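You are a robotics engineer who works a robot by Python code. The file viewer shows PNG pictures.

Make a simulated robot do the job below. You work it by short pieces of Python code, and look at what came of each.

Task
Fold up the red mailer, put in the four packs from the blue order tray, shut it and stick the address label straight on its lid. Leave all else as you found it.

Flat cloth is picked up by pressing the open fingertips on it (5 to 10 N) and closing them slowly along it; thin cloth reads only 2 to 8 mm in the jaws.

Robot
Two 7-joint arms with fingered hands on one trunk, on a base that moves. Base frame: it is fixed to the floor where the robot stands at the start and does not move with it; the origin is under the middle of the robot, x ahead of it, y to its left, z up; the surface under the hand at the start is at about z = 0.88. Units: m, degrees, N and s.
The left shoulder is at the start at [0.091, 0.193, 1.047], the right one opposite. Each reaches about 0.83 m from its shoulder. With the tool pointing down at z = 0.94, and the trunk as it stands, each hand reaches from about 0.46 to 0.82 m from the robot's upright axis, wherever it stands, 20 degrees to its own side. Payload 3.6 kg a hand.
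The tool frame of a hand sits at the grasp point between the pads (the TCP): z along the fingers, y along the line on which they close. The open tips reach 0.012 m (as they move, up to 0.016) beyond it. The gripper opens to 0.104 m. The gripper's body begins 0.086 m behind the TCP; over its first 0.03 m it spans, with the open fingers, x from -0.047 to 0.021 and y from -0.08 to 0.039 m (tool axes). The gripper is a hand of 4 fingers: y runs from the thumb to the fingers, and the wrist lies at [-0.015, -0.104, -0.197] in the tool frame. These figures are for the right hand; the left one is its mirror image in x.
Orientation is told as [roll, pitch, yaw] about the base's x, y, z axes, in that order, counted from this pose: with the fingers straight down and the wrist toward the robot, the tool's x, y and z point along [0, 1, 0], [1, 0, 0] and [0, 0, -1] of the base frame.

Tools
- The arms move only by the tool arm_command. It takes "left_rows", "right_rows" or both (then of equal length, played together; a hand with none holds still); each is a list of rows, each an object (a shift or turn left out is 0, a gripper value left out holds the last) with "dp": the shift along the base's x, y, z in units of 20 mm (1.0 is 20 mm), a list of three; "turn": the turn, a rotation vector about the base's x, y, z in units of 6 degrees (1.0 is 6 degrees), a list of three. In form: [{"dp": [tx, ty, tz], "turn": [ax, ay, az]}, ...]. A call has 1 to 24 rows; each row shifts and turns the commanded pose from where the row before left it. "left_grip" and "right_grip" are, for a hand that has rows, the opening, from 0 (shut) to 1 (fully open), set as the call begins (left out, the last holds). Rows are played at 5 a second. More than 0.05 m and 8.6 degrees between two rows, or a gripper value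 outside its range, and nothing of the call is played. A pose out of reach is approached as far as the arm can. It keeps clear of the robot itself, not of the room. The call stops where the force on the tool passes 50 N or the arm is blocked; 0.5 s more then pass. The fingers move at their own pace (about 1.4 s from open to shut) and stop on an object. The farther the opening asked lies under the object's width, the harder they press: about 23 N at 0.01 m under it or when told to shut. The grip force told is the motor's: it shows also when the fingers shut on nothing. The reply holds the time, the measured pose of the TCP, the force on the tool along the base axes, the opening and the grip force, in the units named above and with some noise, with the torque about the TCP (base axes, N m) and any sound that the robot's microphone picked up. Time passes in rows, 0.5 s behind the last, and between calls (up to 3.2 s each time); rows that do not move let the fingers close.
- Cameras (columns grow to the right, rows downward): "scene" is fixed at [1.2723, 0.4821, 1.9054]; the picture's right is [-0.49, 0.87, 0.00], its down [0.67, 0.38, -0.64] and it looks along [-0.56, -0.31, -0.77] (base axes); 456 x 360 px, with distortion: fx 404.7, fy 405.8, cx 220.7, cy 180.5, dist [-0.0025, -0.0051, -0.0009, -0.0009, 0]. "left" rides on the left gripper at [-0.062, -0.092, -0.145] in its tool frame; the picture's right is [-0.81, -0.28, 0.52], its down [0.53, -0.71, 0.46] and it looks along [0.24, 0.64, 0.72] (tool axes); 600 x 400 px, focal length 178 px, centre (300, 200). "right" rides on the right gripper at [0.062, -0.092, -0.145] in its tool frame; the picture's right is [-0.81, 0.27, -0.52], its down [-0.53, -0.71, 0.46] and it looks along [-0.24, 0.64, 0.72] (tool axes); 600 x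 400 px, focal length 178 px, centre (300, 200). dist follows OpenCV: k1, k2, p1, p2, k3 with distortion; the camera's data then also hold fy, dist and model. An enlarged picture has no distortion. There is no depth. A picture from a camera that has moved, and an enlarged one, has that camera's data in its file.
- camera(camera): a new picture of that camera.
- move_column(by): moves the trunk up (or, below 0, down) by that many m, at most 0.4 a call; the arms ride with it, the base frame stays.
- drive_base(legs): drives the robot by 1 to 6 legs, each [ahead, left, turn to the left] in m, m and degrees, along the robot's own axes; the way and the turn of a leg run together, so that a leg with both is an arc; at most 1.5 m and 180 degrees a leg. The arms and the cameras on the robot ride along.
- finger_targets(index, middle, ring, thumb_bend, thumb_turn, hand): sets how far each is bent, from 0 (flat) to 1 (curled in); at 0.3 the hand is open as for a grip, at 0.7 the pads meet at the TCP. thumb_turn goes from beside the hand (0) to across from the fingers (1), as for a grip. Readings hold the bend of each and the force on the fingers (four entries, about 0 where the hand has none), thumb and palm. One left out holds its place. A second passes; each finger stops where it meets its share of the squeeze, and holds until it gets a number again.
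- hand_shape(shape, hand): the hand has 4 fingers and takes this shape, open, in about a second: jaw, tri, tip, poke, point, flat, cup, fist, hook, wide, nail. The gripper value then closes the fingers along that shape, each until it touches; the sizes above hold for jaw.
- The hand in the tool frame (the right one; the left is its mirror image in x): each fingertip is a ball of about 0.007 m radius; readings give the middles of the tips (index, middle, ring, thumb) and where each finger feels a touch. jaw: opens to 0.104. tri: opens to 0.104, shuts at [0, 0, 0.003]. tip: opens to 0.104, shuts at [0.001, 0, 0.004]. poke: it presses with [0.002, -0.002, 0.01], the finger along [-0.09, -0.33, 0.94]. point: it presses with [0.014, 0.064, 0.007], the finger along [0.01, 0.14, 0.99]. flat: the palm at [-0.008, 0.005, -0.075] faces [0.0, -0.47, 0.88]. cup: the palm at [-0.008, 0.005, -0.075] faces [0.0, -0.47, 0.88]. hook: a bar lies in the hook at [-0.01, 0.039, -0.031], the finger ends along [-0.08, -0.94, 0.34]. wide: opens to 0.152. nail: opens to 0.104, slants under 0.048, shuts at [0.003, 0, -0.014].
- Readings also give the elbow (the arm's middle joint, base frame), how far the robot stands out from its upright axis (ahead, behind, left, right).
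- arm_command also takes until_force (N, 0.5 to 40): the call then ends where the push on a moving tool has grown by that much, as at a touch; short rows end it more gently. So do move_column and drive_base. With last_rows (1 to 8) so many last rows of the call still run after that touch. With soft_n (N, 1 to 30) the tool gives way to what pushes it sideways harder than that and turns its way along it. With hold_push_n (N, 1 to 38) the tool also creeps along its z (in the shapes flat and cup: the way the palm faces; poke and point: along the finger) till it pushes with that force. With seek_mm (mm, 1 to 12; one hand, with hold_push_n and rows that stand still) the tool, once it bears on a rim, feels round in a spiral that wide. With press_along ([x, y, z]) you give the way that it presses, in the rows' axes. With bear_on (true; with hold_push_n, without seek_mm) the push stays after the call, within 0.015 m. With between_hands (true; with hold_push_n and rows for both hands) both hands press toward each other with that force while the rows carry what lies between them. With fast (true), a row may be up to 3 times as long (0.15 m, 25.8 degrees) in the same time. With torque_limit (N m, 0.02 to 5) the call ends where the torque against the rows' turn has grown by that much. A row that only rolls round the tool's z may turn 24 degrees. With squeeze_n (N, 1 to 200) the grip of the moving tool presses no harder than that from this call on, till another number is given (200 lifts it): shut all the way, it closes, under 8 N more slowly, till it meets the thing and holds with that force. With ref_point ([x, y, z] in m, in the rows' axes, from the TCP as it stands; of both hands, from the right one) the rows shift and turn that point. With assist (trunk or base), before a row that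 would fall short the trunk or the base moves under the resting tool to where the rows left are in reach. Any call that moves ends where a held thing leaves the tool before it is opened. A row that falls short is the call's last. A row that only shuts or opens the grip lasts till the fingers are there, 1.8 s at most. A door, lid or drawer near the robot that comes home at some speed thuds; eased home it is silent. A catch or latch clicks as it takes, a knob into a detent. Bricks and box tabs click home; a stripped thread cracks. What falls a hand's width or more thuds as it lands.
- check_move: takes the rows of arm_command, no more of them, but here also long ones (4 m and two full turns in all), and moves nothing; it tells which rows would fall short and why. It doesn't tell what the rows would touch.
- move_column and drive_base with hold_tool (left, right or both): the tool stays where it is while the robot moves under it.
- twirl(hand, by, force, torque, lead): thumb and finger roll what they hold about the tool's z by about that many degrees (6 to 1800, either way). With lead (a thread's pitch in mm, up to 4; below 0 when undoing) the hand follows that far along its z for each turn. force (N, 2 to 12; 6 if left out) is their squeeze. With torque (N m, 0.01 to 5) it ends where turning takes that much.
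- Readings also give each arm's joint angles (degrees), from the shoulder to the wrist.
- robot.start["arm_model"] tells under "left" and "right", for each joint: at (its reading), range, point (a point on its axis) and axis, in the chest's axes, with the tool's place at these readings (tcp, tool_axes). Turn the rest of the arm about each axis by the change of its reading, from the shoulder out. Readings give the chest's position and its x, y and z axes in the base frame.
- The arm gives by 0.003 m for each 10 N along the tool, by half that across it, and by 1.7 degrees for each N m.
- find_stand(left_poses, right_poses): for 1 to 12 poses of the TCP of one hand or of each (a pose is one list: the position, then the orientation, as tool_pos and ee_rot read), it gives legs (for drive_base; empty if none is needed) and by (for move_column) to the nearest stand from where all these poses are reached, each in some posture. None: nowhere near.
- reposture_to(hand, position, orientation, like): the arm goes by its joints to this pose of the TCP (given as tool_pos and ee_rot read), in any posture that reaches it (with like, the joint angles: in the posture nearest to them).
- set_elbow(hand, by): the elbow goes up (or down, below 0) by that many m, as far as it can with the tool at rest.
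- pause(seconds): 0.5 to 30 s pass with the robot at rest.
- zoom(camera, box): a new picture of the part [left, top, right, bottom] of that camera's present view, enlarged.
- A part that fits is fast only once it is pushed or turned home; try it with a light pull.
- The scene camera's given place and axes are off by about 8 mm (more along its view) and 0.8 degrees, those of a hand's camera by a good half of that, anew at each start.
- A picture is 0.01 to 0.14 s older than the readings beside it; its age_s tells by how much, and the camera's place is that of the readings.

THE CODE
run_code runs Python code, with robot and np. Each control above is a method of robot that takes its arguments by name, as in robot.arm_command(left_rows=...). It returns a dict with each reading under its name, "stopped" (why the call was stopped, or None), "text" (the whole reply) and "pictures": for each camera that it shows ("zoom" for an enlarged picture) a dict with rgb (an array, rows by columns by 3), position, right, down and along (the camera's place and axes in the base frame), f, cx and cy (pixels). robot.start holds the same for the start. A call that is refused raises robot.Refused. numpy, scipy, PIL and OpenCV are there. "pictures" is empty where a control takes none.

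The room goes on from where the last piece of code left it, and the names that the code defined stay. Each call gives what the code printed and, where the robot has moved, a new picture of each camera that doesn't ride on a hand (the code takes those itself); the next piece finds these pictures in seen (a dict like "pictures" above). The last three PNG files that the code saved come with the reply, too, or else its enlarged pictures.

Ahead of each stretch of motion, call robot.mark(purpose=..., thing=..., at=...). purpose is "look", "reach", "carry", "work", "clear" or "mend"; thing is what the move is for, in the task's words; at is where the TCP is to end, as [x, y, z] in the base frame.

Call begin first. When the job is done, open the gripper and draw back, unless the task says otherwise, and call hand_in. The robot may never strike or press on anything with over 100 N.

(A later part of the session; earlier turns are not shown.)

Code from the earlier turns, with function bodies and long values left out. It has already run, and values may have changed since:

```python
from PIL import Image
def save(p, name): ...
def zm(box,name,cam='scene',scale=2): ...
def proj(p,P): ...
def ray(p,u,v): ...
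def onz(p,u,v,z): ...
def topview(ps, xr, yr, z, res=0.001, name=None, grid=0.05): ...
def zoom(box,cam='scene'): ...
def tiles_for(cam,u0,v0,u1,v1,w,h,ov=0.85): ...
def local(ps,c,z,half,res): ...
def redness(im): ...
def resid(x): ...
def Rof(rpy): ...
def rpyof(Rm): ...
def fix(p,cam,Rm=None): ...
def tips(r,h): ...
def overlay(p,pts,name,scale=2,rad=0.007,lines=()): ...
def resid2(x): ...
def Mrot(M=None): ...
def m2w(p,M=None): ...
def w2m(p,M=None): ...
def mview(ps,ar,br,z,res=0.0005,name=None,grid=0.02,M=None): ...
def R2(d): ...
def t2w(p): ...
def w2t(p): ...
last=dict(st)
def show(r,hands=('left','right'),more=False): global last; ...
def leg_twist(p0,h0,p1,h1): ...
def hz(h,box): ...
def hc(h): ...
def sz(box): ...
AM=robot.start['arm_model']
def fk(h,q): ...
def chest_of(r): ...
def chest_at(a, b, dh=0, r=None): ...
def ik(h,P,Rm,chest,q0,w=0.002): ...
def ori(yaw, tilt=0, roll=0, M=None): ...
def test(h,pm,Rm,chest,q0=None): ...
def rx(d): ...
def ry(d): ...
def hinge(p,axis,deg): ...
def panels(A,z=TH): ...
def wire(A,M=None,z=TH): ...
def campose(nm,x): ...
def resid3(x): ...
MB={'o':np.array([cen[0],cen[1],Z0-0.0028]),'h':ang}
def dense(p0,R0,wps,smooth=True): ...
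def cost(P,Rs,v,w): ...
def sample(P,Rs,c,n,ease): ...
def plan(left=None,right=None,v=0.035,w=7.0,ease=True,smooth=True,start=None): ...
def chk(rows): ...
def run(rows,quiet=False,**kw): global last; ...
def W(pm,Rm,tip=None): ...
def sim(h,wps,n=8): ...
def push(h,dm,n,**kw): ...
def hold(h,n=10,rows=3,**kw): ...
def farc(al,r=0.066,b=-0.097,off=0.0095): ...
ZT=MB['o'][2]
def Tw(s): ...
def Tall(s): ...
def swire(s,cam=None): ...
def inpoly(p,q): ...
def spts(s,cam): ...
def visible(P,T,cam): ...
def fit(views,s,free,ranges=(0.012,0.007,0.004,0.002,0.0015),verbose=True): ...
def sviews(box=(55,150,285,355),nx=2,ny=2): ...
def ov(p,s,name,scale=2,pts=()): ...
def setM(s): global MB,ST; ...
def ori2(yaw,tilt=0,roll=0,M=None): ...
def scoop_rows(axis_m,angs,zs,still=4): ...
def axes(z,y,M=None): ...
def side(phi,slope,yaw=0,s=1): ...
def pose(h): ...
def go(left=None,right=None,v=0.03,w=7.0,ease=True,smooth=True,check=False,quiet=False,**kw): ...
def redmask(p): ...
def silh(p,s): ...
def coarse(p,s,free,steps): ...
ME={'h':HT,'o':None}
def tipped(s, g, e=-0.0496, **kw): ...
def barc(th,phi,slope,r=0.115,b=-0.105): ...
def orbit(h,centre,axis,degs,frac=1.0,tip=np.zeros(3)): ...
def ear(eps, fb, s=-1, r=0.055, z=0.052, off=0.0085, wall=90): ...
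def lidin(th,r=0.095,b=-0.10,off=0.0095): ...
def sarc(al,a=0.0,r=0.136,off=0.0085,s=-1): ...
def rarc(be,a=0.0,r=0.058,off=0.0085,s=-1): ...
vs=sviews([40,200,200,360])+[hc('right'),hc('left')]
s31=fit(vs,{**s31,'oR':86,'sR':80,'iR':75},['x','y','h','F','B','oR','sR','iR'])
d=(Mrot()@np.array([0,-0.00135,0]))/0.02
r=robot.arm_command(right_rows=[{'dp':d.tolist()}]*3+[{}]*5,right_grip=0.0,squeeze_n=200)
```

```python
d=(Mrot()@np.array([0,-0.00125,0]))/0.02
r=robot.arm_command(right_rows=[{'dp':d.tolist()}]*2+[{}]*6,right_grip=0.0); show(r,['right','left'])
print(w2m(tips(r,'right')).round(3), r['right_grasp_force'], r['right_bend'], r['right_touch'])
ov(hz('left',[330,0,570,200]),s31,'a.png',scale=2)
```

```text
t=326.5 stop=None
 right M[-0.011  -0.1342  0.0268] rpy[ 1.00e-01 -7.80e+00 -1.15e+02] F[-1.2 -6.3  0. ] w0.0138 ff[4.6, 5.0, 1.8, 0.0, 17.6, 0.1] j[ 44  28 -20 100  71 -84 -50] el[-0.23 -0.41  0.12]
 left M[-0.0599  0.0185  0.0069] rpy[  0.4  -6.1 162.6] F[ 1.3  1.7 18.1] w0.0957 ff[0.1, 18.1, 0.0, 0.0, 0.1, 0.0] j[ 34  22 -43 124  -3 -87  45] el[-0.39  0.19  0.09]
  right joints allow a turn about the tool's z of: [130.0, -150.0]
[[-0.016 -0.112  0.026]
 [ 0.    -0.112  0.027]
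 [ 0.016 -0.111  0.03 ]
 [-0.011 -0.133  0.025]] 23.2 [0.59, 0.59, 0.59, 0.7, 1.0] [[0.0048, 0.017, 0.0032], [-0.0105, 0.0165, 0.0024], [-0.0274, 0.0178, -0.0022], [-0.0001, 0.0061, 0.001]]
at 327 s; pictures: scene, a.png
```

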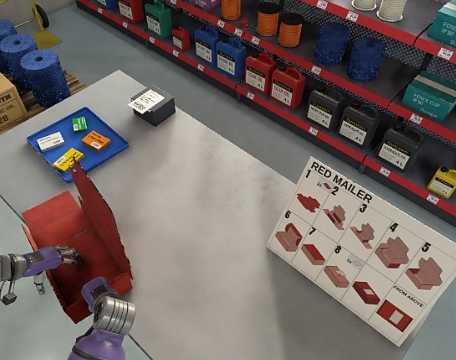

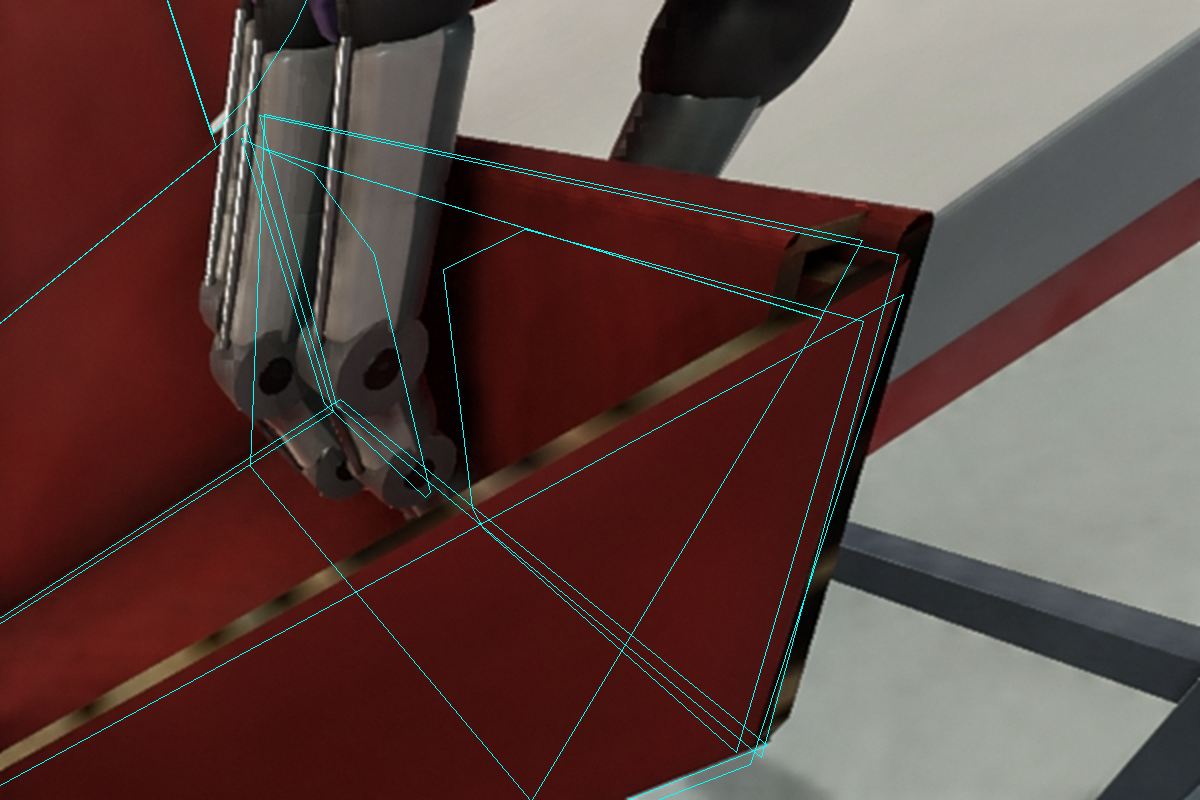

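```python
print(r['text']); print([k for k in r.keys()])
s31={**s31,'oR':90,'sR':90,'iR':90}
ov(hz('right',[190,110,430,310]),s31,'b.png',scale=2)
Image.fromarray(np.asarray(sz([70,255,150,330])['rgb']).astype(np.uint8)).resize((912,720),Image.LANCZOS).save('c.png')
```

```text
time_s: 326.5
left_tool_pos: [1.0364, -0.1521, 0.8875]
left_ee_rot: [0.4, -6.1, 162.6]
left_force: [-1.9, -1.0, 18.1]
left_mean force: [-2.09, -1.45, 18.12]
left_still pressing with: 18
left_torque: [0.17, 1.13, 0.13]
left_gripper_width: 0.0957
left_grasp_force: 0.1
left_shape: jaw
left_bend: [0.3, 0.3, 0.3, 0.35, 0.97]
left_finger forces: [0.1, 18.1, 0.0, 0.0, 0.1, 0.0]
left_fingertips: [[-0.0063, 0.0595, 0.0032], [0.0106, 0.0591, 0.0041], [0.0278, 0.0596, -0.0002], [0.0, -0.0592, 0.0012]]
left_touch: [-, [0.0091, 0.0626, 0.0112], -, -]
left_joint angles: [34.3, 22.1, -42.7, 123.5, -3.3, -87.1, 44.7]
left_elbow: [1.26, -0.4489, 0.9672]
right_tool_pos: [1.0573, 0.0069, 0.9074]
right_ee_rot: [0.1, -7.8, -115.0]
right_force: [3.8, 5.2, 0.0]
right_mean force: [3.31, 4.94, -0.15]
right_torque: [0.06, -0.02, 0.09]
right_gripper_width: 0.0138
right_grasp_force: 23.2
right_shape: jaw
right_bend: [0.59, 0.59, 0.59, 0.7, 1.0]
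right_finger forces: [4.6, 5.0, 1.8, 0.0, 17.6, 0.1]
right_fingertips: [[0.0048, 0.022, 0.0035], [-0.0112, 0.0222, 0.0029], [-0.0273, 0.0235, -0.0005], [0.0, 0.0005, 0.0023]]
right_touch: [[0.0048, 0.017, 0.0032], [-0.0105, 0.0165, 0.0024], [-0.0274, 0.0178, -0.0022], [-0.0001, 0.0061, 0.001]]
right_joint angles: [43.7, 27.6, -20.3, 100.0, 71.0, -83.8, -50.0]
right_elbow: [1.3719, 0.1601, 1.0043]
right joints allow a turn about the tool's z of: [130.0, -150.0]
trunk travel left (down, up): [-0.475, 0.061]
robot x, y, heading: [1.4687, -0.2064, 165.6]
stands out: [0.507, 0.26, 0.363, 0.402]
chest position: [1.4449, -0.1966, 1.2551]
chest axes: [[-0.9116, 0.237, -0.3358], [-0.2518, -0.9678, 0.0005], [-0.3249, 0.085, 0.9419]]
['stopped', 'text', 'time_s', 'left_tool_pos', 'left_ee_rot', 'left_force', 'left_mean force', 'left_still pressing with', 'left_torque', 'left_gripper_width', 'left_grasp_force', 'left_shape', 'left_bend', 'left_finger forces', 'left_fingertips', 'left_touch', 'left_joint angles', 'left_elbow', 'right_tool_pos', 'right_ee_rot', 'right_force', 'right_mean force', 'right_torque', 'right_gripper_width', 'right_grasp_force', 'right_shape', 'right_bend', 'right_finger forces', 'right_fingertips', 'right_touch', 'right_joint angles', 'right_elbow', "right joints allow a turn about the tool's z of", 'trunk travel left (down, up)', 'robot x, y, heading', 'stands out', 'chest position', 'chest axes', 'pictures']
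at 330 s; pictures: b.png, c.png
```

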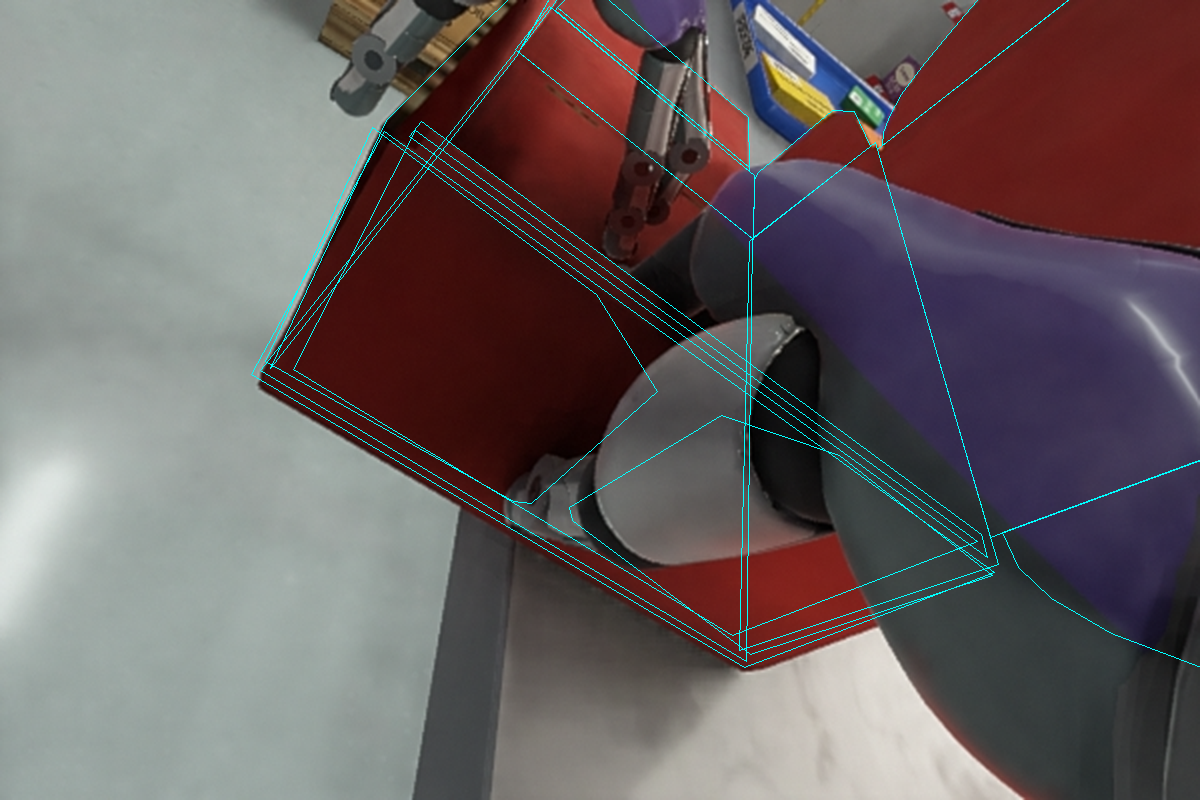

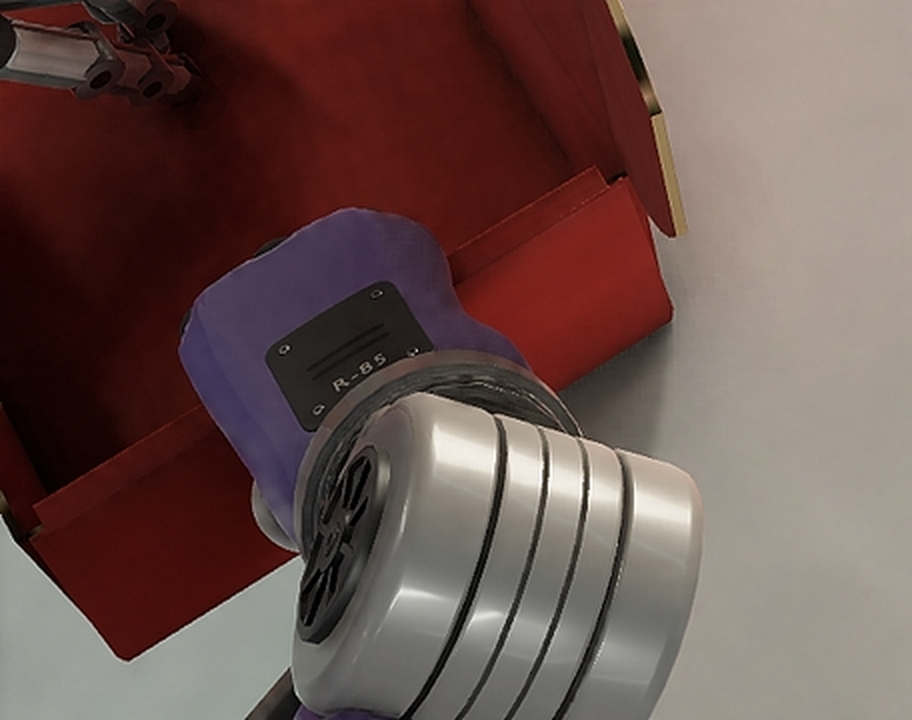

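```python
d=(Mrot()@np.array([0,-0.0015,0]))/0.02
r=robot.arm_command(right_rows=[{'dp':d.tolist()}]*2+[{}]*4); show(r,['right','left'])
print(w2m(tips(r,'right')).round(4), r['right_grasp_force'], r['right_bend'], r['right_touch'])
Image.fromarray(np.asarray(hz('left',[430,20,550,120])['rgb']).astype(np.uint8)).resize((1200,1000),Image.LANCZOS).save('a.png')
```

```text
t=333.2 stop=None
 right M[-0.0101 -0.1344  0.0271] rpy[ 1.000e-01 -7.900e+00 -1.149e+02] F[ 0.9  0.3 -0.3] w0.0079 ff[4.8, 7.3, 4.4, 0.1, 16.9, 0.0] j[ 44  28 -20 100  71 -84 -50] el[-0.23 -0.41  0.12]
 left M[-0.0608  0.0194  0.0072] rpy[  0.4  -6.2 162.6] F[ 0.4  2.6 18.1] w0.0953 ff[0.1, 18.6, 0.0, 0.1, 0.1, 0.0] j[ 34  22 -43 124  -3 -87  45] el[-0.39  0.19  0.09]
  right joints allow a turn about the tool's z of: [130.0, -150.0]
[[-1.670e-02 -1.115e-01  2.620e-02]
 [-1.000e-04 -1.113e-01  2.690e-02]
 [ 1.740e-02 -1.125e-01  3.120e-02]
 [-9.800e-03 -1.308e-01  2.610e-02]] 23.0 [0.59, 0.59, 0.59, 0.7, 1.0] [[0.0059, 0.0165, 0.0028], [-0.0102, 0.0178, 0.0034], [-0.0271, 0.0181, -0.0014], [-0.0003, 0.0073, 0.003]]
at 334 s; pictures: scene, a.png
```

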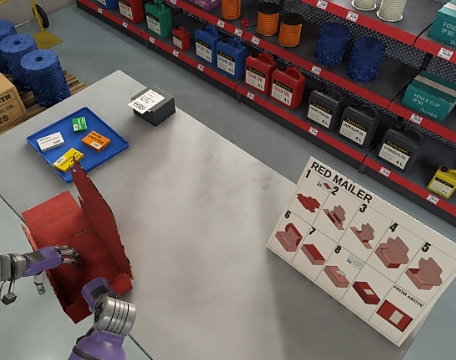

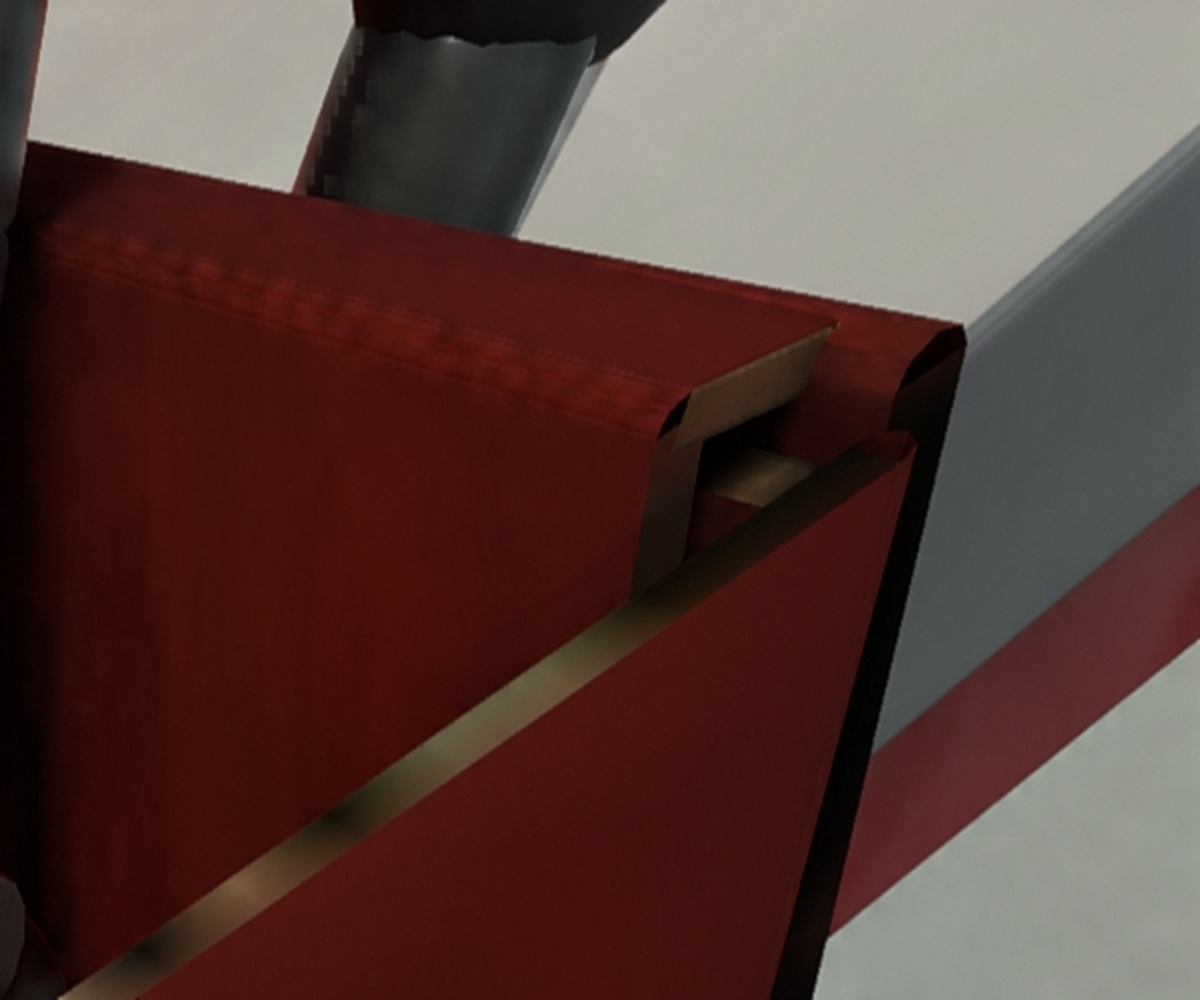

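```python
vs=sviews([40,200,200,360])+[hc('right'),hc('left')]
s31=fit(vs,{**s31,'oR':90,'sR':90,'iR':90,'eFR':90,'eBR':90},['x','y','h','F','B'])
setM(s31)
print(AM['right']['range'],AM['left']['range'])
print('box in table frame',w2m(MB['o'],ME))
pR,RR=pose('right'); pRm=w2m(pR); RRm=Mrot().T@RR
MB0=dict(MB)
ch=chest_of(last)
for hd,ab in [(168,(-0.017,0.0)),(171,(-0.017,-0.01)),(174,(-0.017,-0.02))]:
    MB={'o':m2w([ab[0],ab[1],0],ME),'h':hd}
    print('---',hd, 'edge at b=.264:',[w2m(m2w([-0.046,bb,0],ME)).round(3) for bb in (0.27,)])
    test('right',pRm,Mrot()@RRm,ch)
    test('right',[-0.01,-0.11,0.0135],ori(90,0),ch)
    q=np.array([20,19,17,83,117,-62,-18])*np.array([1,1,1,1,1,1,1.])
    mir=np.array([-1,1,1,1,1,1,1])
    q0=np.asarray(last['left_joint angles'],float)
    for pm,Rm in [([0.0,0.26,0.1],side(0,30,-20,s=-1)),([0.06,0.23,0.046],side(0,8,s=-1)),([0.0,0.10,0.046],side(0,8,s=-1)),([-0.06,0.18,0.046],side(0,8,s=-1)),([-0.07,0.266,-0.02],side(0,5,s=-1)),([-0.046,0.237,0.066],side(35,11,s=-1)),([-0.018,0.162,0.103],side(80,28,s=-1)),([-0.011,0.102,0.082],ori(-90,18)),([-0.01,0.13,0.027],ori(-90,8))]:
        q0=test('left',pm,Rm,ch,q0)
MB=MB0
```

```text
fit: {'x': 0.9902, 'y': -0.1112, 'h': 154.6, 'F': 87.5, 'B': 85.8}
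  inliers {'F': '34/66', 'base': '20/30', 'dL': '51/75', 'dR': '15/16', 'eBL': '29/52', 'eBR': '1/4', 'eFL': '13/15', 'eFR': '11/16', 'iL': '20/47', 'iR': '1/2', 'oL': '18/22', 'oR': '39/72', 'tuck': '46/53'}
[[-66.0, 170.0], [-23.0, 147.0], [-147.0, 147.0], [2.0, 144.0], [-164.0, 164.0], [-115.0, 115.0], [-172.0, 172.0]] [[-66.0, 170.0], [-23.0, 147.0], [-147.0, 147.0], [2.0, 144.0], [-164.0, 164.0], [-115.0, 115.0], [-172.0, 172.0]]
box in table frame [-0.01733421  0.01634734  0.        ]
--- 168 edge at b=.264: [array([-0.019,  0.271,  0.   ])]
right [-0.009 -0.136  0.027] q [ 55  25 -22  81  78 -93 -69] err 0.0000 0.0 elbow [-0.27 -0.32  0.15] wrist [ 0.01 -0.27  0.21]
right [-0.01  -0.11   0.014] q [ 56  23 -28  84  70 -91 -62] err 0.0000 0.0 elbow [-0.26 -0.3   0.15] wrist [ 0.01 -0.21  0.21]
left [0.   0.26 0.1 ] q [  43   25   23   80   75 -102    6] err 0.0000 0.0 elbow [-0.29  0.33  0.12] wrist [-0.04  0.45  0.2 ]
left [0.06  0.23  0.046] q [ 43  13  33  60  81 -85  -7] err 0.0000 0.0 elbow [-0.29  0.28  0.1 ] wrist [-0.04  0.43  0.06]
left [0.    0.1   0.046] q [ 27  -5  28  91  74 -78   2] err 0.0000 0.0 elbow [-0.37  0.18  0.06] wrist [-0.1   0.3   0.06]
left [-0.06   0.18   0.046] q [ 20   1  36  95  83 -87   2] err 0.0000 0.0 elbow [-0.41  0.22  0.06] wrist [-0.16  0.38  0.06]
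left [-0.07   0.266 -0.02 ] q [ 25  12  42  66  90 -93 -15] err 0.0000 0.0 elbow [-0.38  0.28  0.07] wrist [-0.17  0.46 -0.02]
left [-0.046  0.237  0.066] q [  32    9   42   72   98 -100  -35] err 0.0000 0.0 elbow [-0.34  0.26  0.07] wrist [-0.12  0.44  0.03]
left [-0.018  0.162  0.103] q [  45    8   30   70   96 -110  -70] err 0.0000 0.0 elbow [-0.28  0.25  0.1 ] wrist [-0.02  0.39  0.1 ]
left [-0.011  0.102  0.082] q [  49   10    5   91   68 -109  -65] err 0.0000 0.0 elbow [-0.26  0.25  0.11] wrist [0.   0.26 0.24]
left [-0.01   0.13   0.027] q [  47   14    0   88   61 -106  -70] err 0.0000 0.0 elbow [-0.27  0.26  0.11] wrist [0.   0.26 0.21]
--- 171 edge at b=.264: [array([-0.004,  0.281,  0.   ])]
right [-0.009 -0.136  0.027] q [ 57  25 -23  77  79 -95 -74] err 0.0000 0.0 elbow [-0.28 -0.29  0.16] wrist [ 0.01 -0.27  0.21]
right [-0.01  -0.11   0.014] q [ 58  23 -28  81  71 -93 -67] err 0.0000 0.0 elbow [-0.27 -0.28  0.15] wrist [ 0.01 -0.21  0.21]
left [0.   0.26 0.1 ] q [  38   23   25   88   75 -100   11] err 0.0000 0.0 elbow [-0.3   0.35  0.11] wrist [-0.04  0.45  0.2 ]
left [0.06  0.23  0.046] q [ 38  10  34  69  81 -82  -4] err 0.0000 0.0 elbow [-0.3   0.29  0.09] wrist [-0.04  0.43  0.06]
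left [0.    0.1   0.046] q [ 24  -8  27  95  73 -75   3] err 0.0000 0.0 elbow [-0.38  0.19  0.06] wrist [-0.1   0.3   0.06]
left [-0.06   0.18   0.046] q [ 17  -2  35 100  83 -83   3] err 0.0000 0.0 elbow [-0.42  0.23  0.05] wrist [-0.16  0.38  0.06]
left [-0.07   0.266 -0.02 ] q [ 20   8  43  74  91 -90 -13] err 0.0000 0.0 elbow [-0.39  0.29  0.06] wrist [-0.17  0.46 -0.02]
left [-0.046  0.237  0.066] q [ 28   5  42  80  99 -97 -34] err 0.0000 0.0 elbow [-0.35  0.27  0.06] wrist [-0.12  0.44  0.03]
left [-0.018  0.162  0.103] q [  40    6   30   78   96 -107  -68] err 0.0000 0.0 elbow [-0.29  0.26  0.09] wrist [-0.02  0.39  0.1 ]
left [-0.011  0.102  0.082] q [  46    9    4   95   66 -107  -61] err 0.0000 0.0 elbow [-0.25  0.27  0.11] wrist [0.   0.26 0.24]
left [-0.01   0.13   0.027] q [  44   13    0   92   60 -104  -66] err 0.0000 0.0 elbow [-0.26  0.28  0.1 ] wrist [0.   0.26 0.21]
--- 174 edge at b=.264: [array([0.013, 0.291, 0.   ])]
right [-0.009 -0.136  0.027] q [ 60  24 -23  72  79 -97 -78] err 0.0000 0.0 elbow [-0.28 -0.27  0.17] wrist [ 0.01 -0.27  0.21]
right [-0.01  -0.11   0.014] q [ 60  23 -29  77  72 -95 -71] err 0.0000 0.0 elbow [-0.28 -0.26  0.16] wrist [ 0.01 -0.21  0.21]
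left [0.   0.26 0.1 ] q [ 33  22  26  96  75 -97  15] err 0.0000 0.0 elbow [-0.3   0.38  0.1 ] wrist [-0.04  0.45  0.2 ]
left [0.06  0.23  0.046] q [ 34   7  34  77  81 -79  -1] err 0.0000 0.0 elbow [-0.3   0.3   0.07] wrist [-0.04  0.43  0.06]
left [0.    0.1   0.046] q [ 21 -11  26  99  71 -72   3] err 0.0000 0.0 elbow [-0.38  0.21  0.06] wrist [-0.1   0.3   0.06]
left [-0.06   0.18   0.046] q [ 13  -6  34 105  82 -80   3] err 0.0000 0.0 elbow [-0.42  0.25  0.06] wrist [-0.16  0.38  0.06]
left [-0.07   0.266 -0.02 ] q [ 16   4  43  81  92 -87 -12] err 0.0000 0.0 elbow [-0.4   0.3   0.06] wrist [-0.17  0.46 -0.02]
left [-0.046  0.237  0.066] q [ 23   2  42  87 100 -93 -33] err 0.0000 0.0 elbow [-0.36  0.29  0.06] wrist [-0.12  0.44  0.03]
left [-0.018  0.162  0.103] q [  36    4   30   84   97 -103  -67] err 0.0000 0.0 elbow [-0.29  0.28  0.08] wrist [-0.02  0.39  0.1 ]
left [-0.011  0.102  0.082] q [  44    8    4   99   65 -105  -58] err 0.0000 0.0 elbow [-0.25  0.29  0.1 ] wrist [0.   0.26 0.24]
left [-0.01   0.13   0.027] q [  42   12   -1   96   58 -103  -62] err 0.0000 0.0 elbow [-0.26  0.3   0.1 ] wrist [0.   0.26 0.21]
at 337 s; pictures: 602_zoom.png, 603_zoom.png, 604_zoom.png
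```

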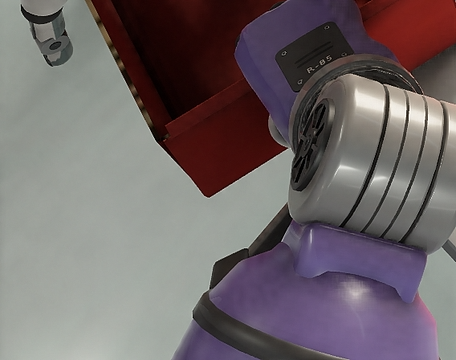

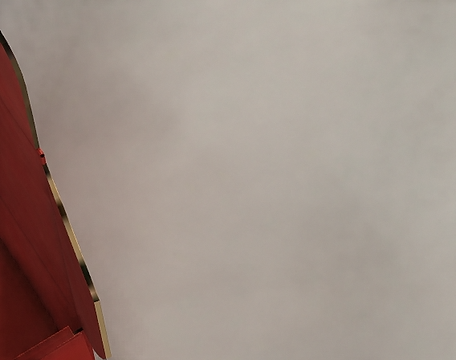

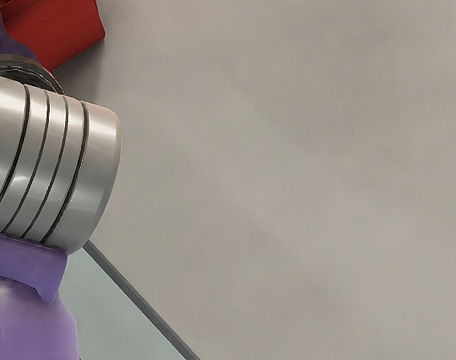

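```python
pL,RL=pose('left')
robot.mark(purpose='clear',thing='floor of the red mailer',at=(pL+[0,0,0.10]).tolist())
r=go(left=[(pL+np.array([0,0,0.102])+Mrot()@np.array([-0.002,0.004,0]),RL)],v=0.03,check=True)
pR,RR=pose('right'); pRm=w2m(pR); RRm=Mrot().T@RR
o=m2w([-0.017,-0.02,0],ME)
s32={**s31,'x':o[0],'y':o[1],'h':174.0}; setM(s32)
L=[W([-0.03,0.17,0.125],side(0,55,s=-1)),W([0.02,0.262,0.085],side(0,22,s=-1)),W([0.070,0.245,0.048],side(0,10,s=-1))]
robot.mark(purpose='carry',thing='red mailer, turned so its left panel overhangs',at=m2w(pRm).tolist())
r=go(left=L,right=[W(pRm+[0,0,0.0005],Mrot()@RRm)],v=0.025,w=6,check=True,left_grip=0.5)
vs=sviews([20,190,200,360])+[hc('right'),hc('left')]
s32=fit(vs,s32,['x','y','h','F','B'])
ov(sz([10,170,220,360]),s32,'a.png',scale=2); ov(vs[-2],s32,'b.png'); ov(vs[-1],s32,'c.png')
```

```text
t=338.9 stop=None
 left M[-0.0638  0.0196  0.0976] rpy[ 1.000e-01 -2.900e+00  1.623e+02] F[-0.  -0.2 -0.1] w0.0947 ff[0.0, 0.0, 0.1, 0.0, 0.1, 0.0] j[  44   18  -37  132    6 -107   40] el[-0.33  0.18  0.1 ]
  left joints allow a turn about the tool's z of: [250.0, -50.0]
t=343.3 stop=None
 left M[0.0679 0.2453 0.048 ] rpy[-80.1   0.2 174.4] F[0.2 0.7 0.8] w0.0513 ff[0.1, 0.1, 0.0, 0.0, 0.0, 0.0] j[ 31  16  25  76  90 -72   0] el[-0.31  0.34  0.08]
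 right M[-0.0094 -0.1345  0.0281] rpy[  0.1  -7.8 -95.9] F[-0.3 -0.1 -0.1] w0.0076 ff[9.4, 9.2, 1.9, 0.0, 20.0, 0.0] j[ 60  26 -24  72  81 -96 -77] el[-0.28 -0.27  0.17]
  left joints allow a turn about the tool's z of: [50.0, -130.0] | right joints allow a turn about the tool's z of: [180.0, -100.0]
fit: {'x': 1.0012, 'y': -0.0803, 'h': 173.4, 'F': 92.0, 'B': 85.3}
  inliers {'F': '12/17', 'base': '18/37', 'dL': '3/4', 'dR': '11/34', 'eBL': '4/15', 'eBR': '3/17', 'eFR': '10/29', 'iL': '13/27', 'iR': '32/41', 'oL': '3/13', 'oR': '7/20', 'tuck': '12/14'}
at 343 s; pictures: scene, a.png, b.png, c.png
```

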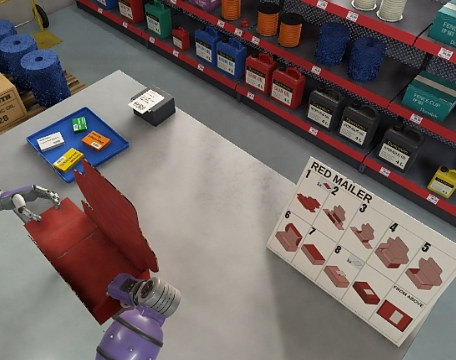

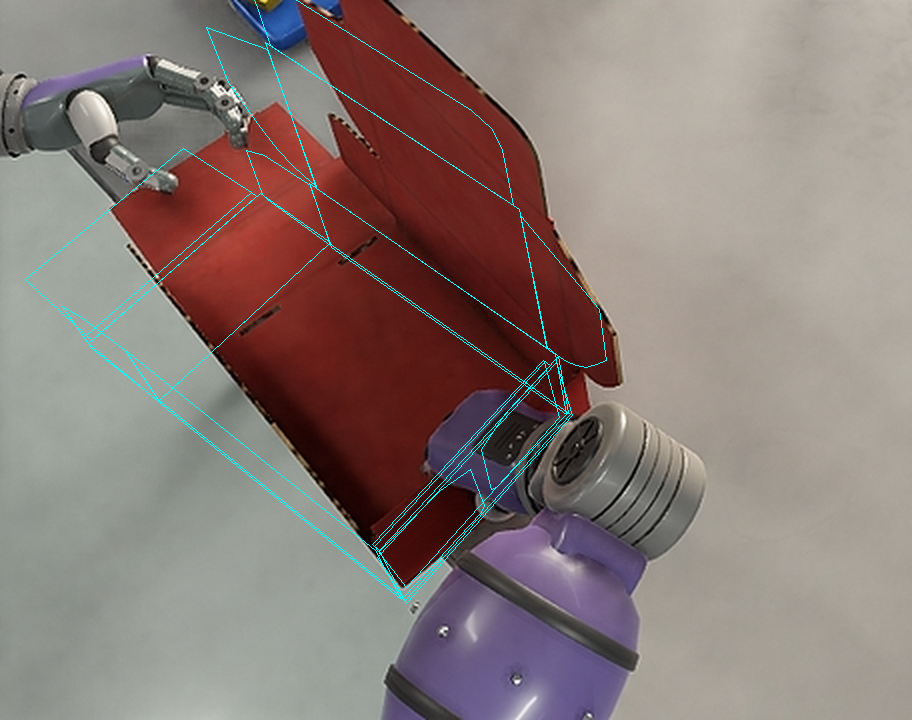

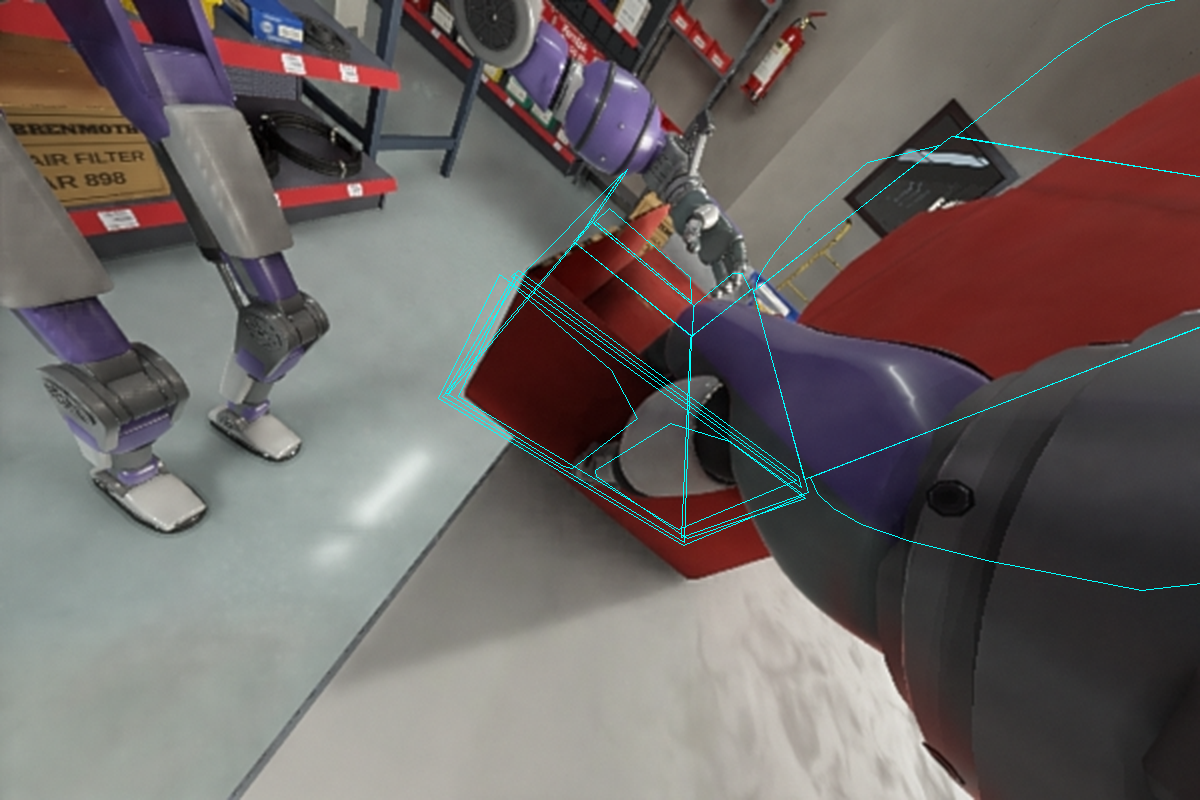

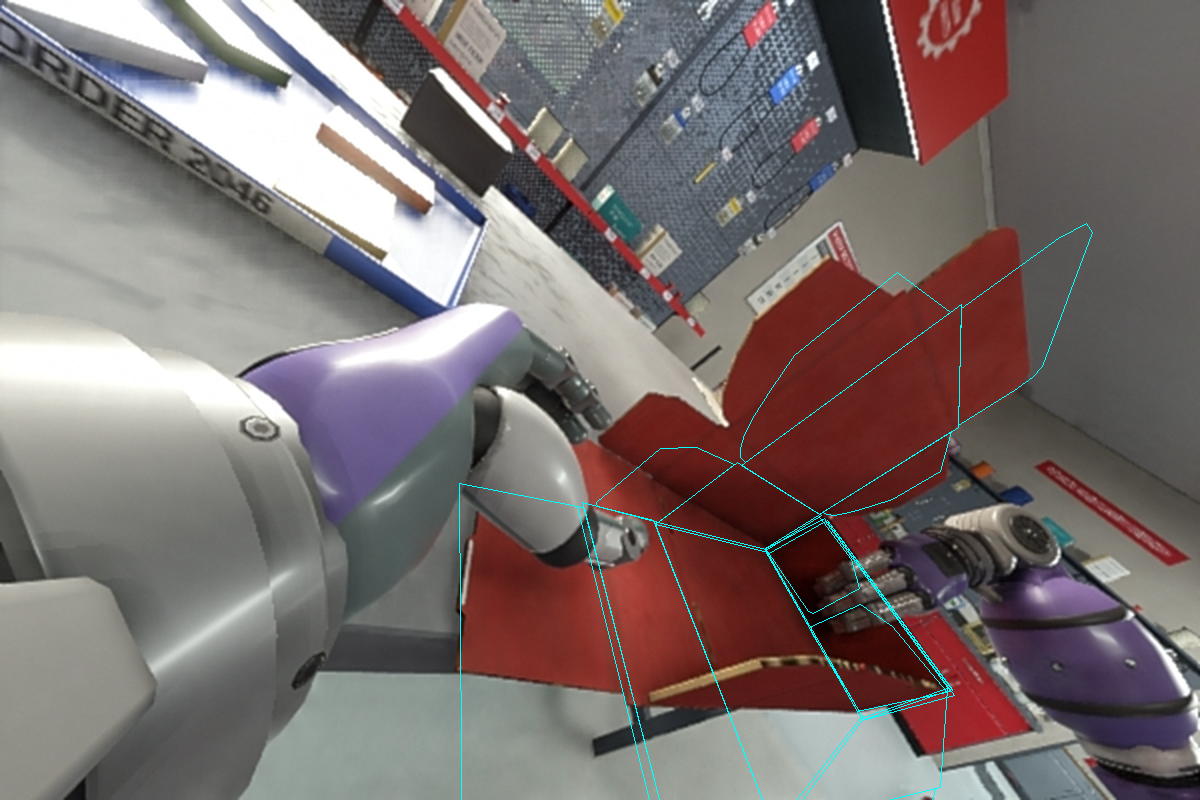

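```python
p=sz([10,150,220,360])
g={**s32,'x':0.985,'y':-0.085,'h':163,'F':87.5,'B':85.8}
g=coarse(p,g,['x','y','h'],[0.01,0.01,3])
vs=sviews([10,150,200,360])+[hc('right'),hc('left')]
s32=fit(vs,g,['x','y','h','F','B'])
s32=fit(vs,s32,['x','y','h','F','B','z','p','r'],ranges=(0.004,0.002,0.0015))
ov(sz([10,170,220,360]),s32,'a.png',scale=2); ov(vs[-2],s32,'b.png'); ov(vs[-1],s32,'c.png')
setM(s32); print(w2m(MB['o'],ME)); show(last); print(w2m(tips(last,'right')).round(4),last['right_fingertips'],last['right_touch'],last['right_torque'])
print([w2m(m2w([-0.046,bb,0],ME)).round(3) for bb in (-0.13,0,0.27,)])
```

```text
fit: {'x': 0.9757, 'y': -0.0708, 'h': 163.2, 'F': 88.6, 'B': 85.7}
  inliers {'F': '81/88', 'base': '32/65', 'dL': '97/127', 'dR': '58/83', 'eBL': '87/99', 'eBR': '5/29', 'eFL': '40/68', 'eFR': '9/21', 'iL': '83/94', 'iR': '21/27', 'oL': '44/78', 'oR': '36/88', 'tuck': '150/175'}
fit: {'x': 0.9756, 'y': -0.0709, 'h': 163.2, 'F': 88.7, 'B': 85.7, 'z': -0.0003, 'p': -0.0, 'r': -0.0}
  inliers {'F': '81/87', 'base': '34/65', 'dL': '98/128', 'dR': '59/83', 'eBL': '87/99', 'eBR': '5/31', 'eFL': '42/68', 'eFR': '8/20', 'iL': '83/94', 'iR': '23/27', 'oL': '43/78', 'oR': '38/89', 'tuck': '152/175'}
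[ 0.00674767 -0.01917331  0.        ]
t=343.3 stop=None
 left M[-0.0029  0.2518  0.048 ] rpy[-80.1   0.2 174.4] F[0.1 0.8 0.8] w0.0513 ff[0.1, 0.1, 0.0, 0.0, 0.0, 0.0] j[ 31  16  25  76  90 -72   0] el[-0.39  0.28  0.08]
 right M[-0.0078 -0.1358  0.0281] rpy[  0.1  -7.8 -95.9] F[-0.3 -0.2 -0.1] w0.0076 ff[9.4, 9.2, 1.9, 0.0, 20.0, 0.0] j[ 60  26 -24  72  81 -96 -77] el[-0.25 -0.32  0.17]
  left joints allow a turn about the tool's z of: [50.0, -130.0] | right joints allow a turn about the tool's z of: [180.0, -100.0]
[[-0.018  -0.1142  0.027 ]
 [-0.0007 -0.1144  0.0284]
 [ 0.0156 -0.1126  0.0314]
 [-0.0098 -0.1334  0.0265]] [[0.006, 0.0228, 0.0043], [-0.011, 0.0195, 0.0024], [-0.0273, 0.0187, -0.0008], [0.0015, 0.0025, 0.002]] [[0.007, 0.0186, 0.0035], [-0.01, 0.0159, 0.0029], [-0.0262, 0.0128, -0.0035], [-0.0004, 0.0085, 0.0031]] [0.12, -0.05, -0.04]
[array([-0.048, -0.113,  0.   ]), array([-0.054,  0.017,  0.   ]), array([-0.066,  0.287,  0.   ])]
at 343 s; pictures: a.png, b.png, c.png
```

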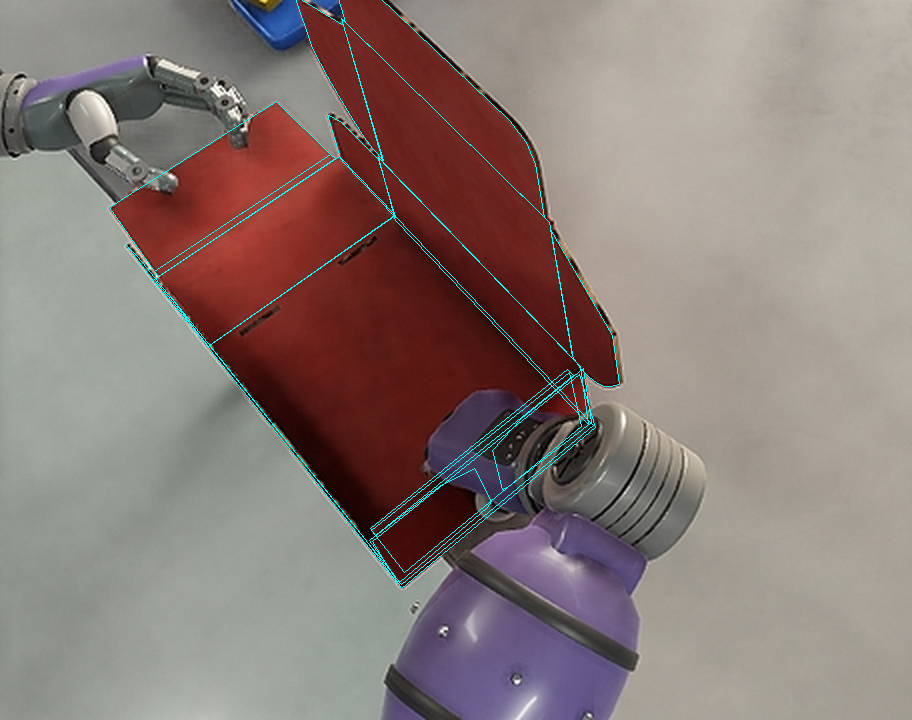

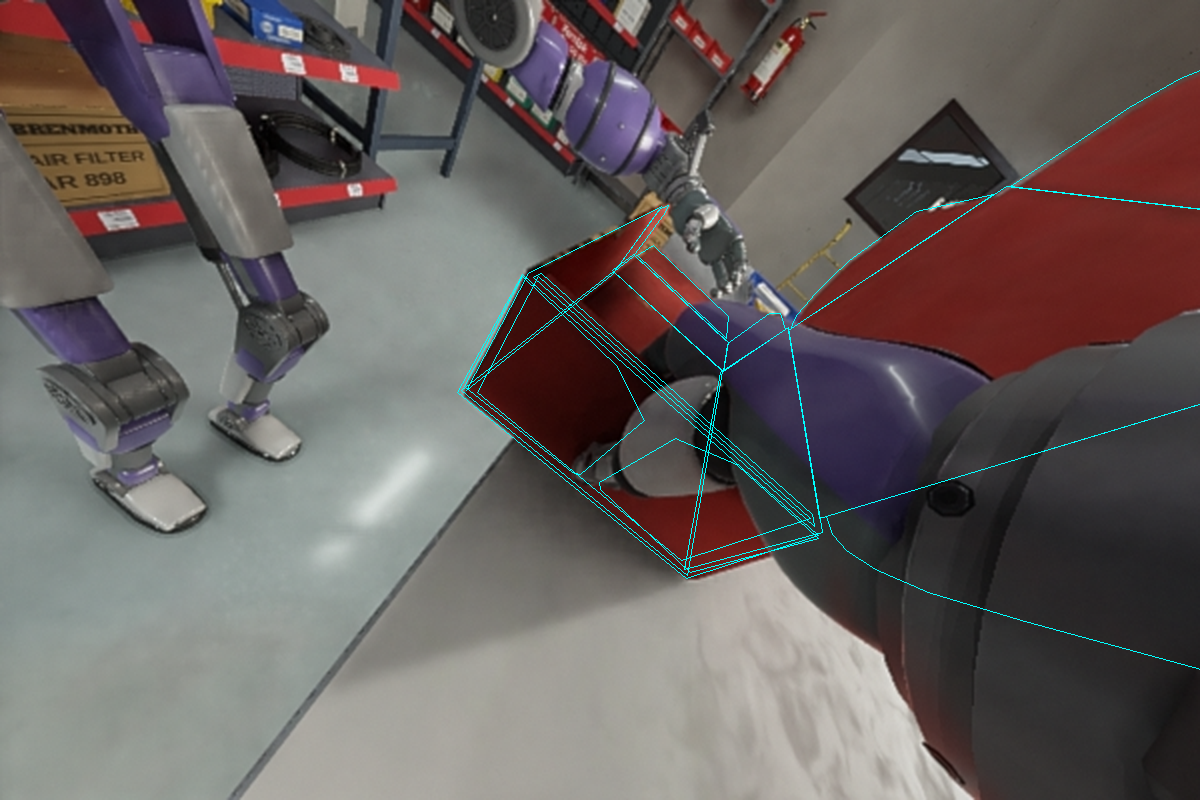

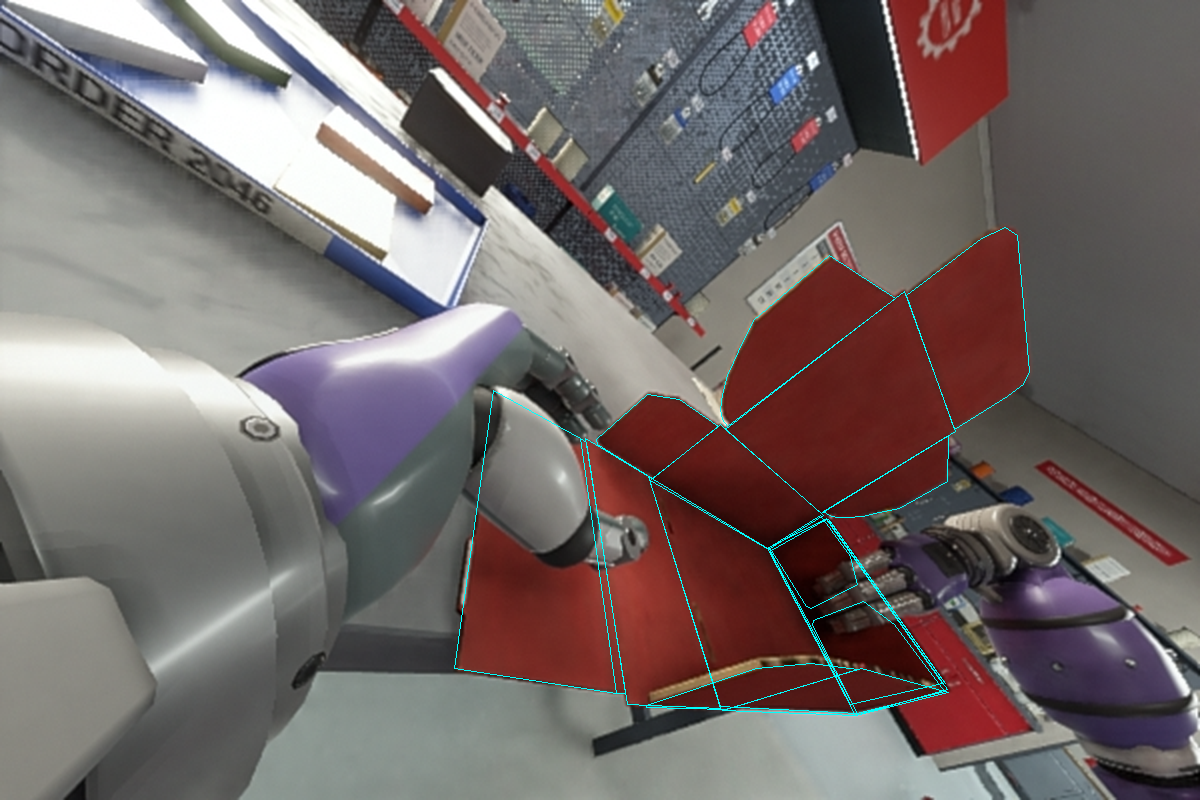

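```python
V2={'l':hz('left',[0,0,270,180]),'s':sz([15,100,140,199])}
im=mview([sz([0,90,230,272])],(-0.1,0.45),(0.1,0.7),ZT+0.02,res=0.0007,name='a.png',grid=0.05)
Image.fromarray(np.asarray(V2['l']['rgb']).astype(np.uint8)).resize((1200,800),Image.LANCZOS).save('b.png')
Image.fromarray(np.asarray(V2['s']['rgb']).astype(np.uint8)).resize((1140,900),Image.LANCZOS).save('c.png')
```

```text
at 343 s; pictures: a.png, b.png, c.png
```

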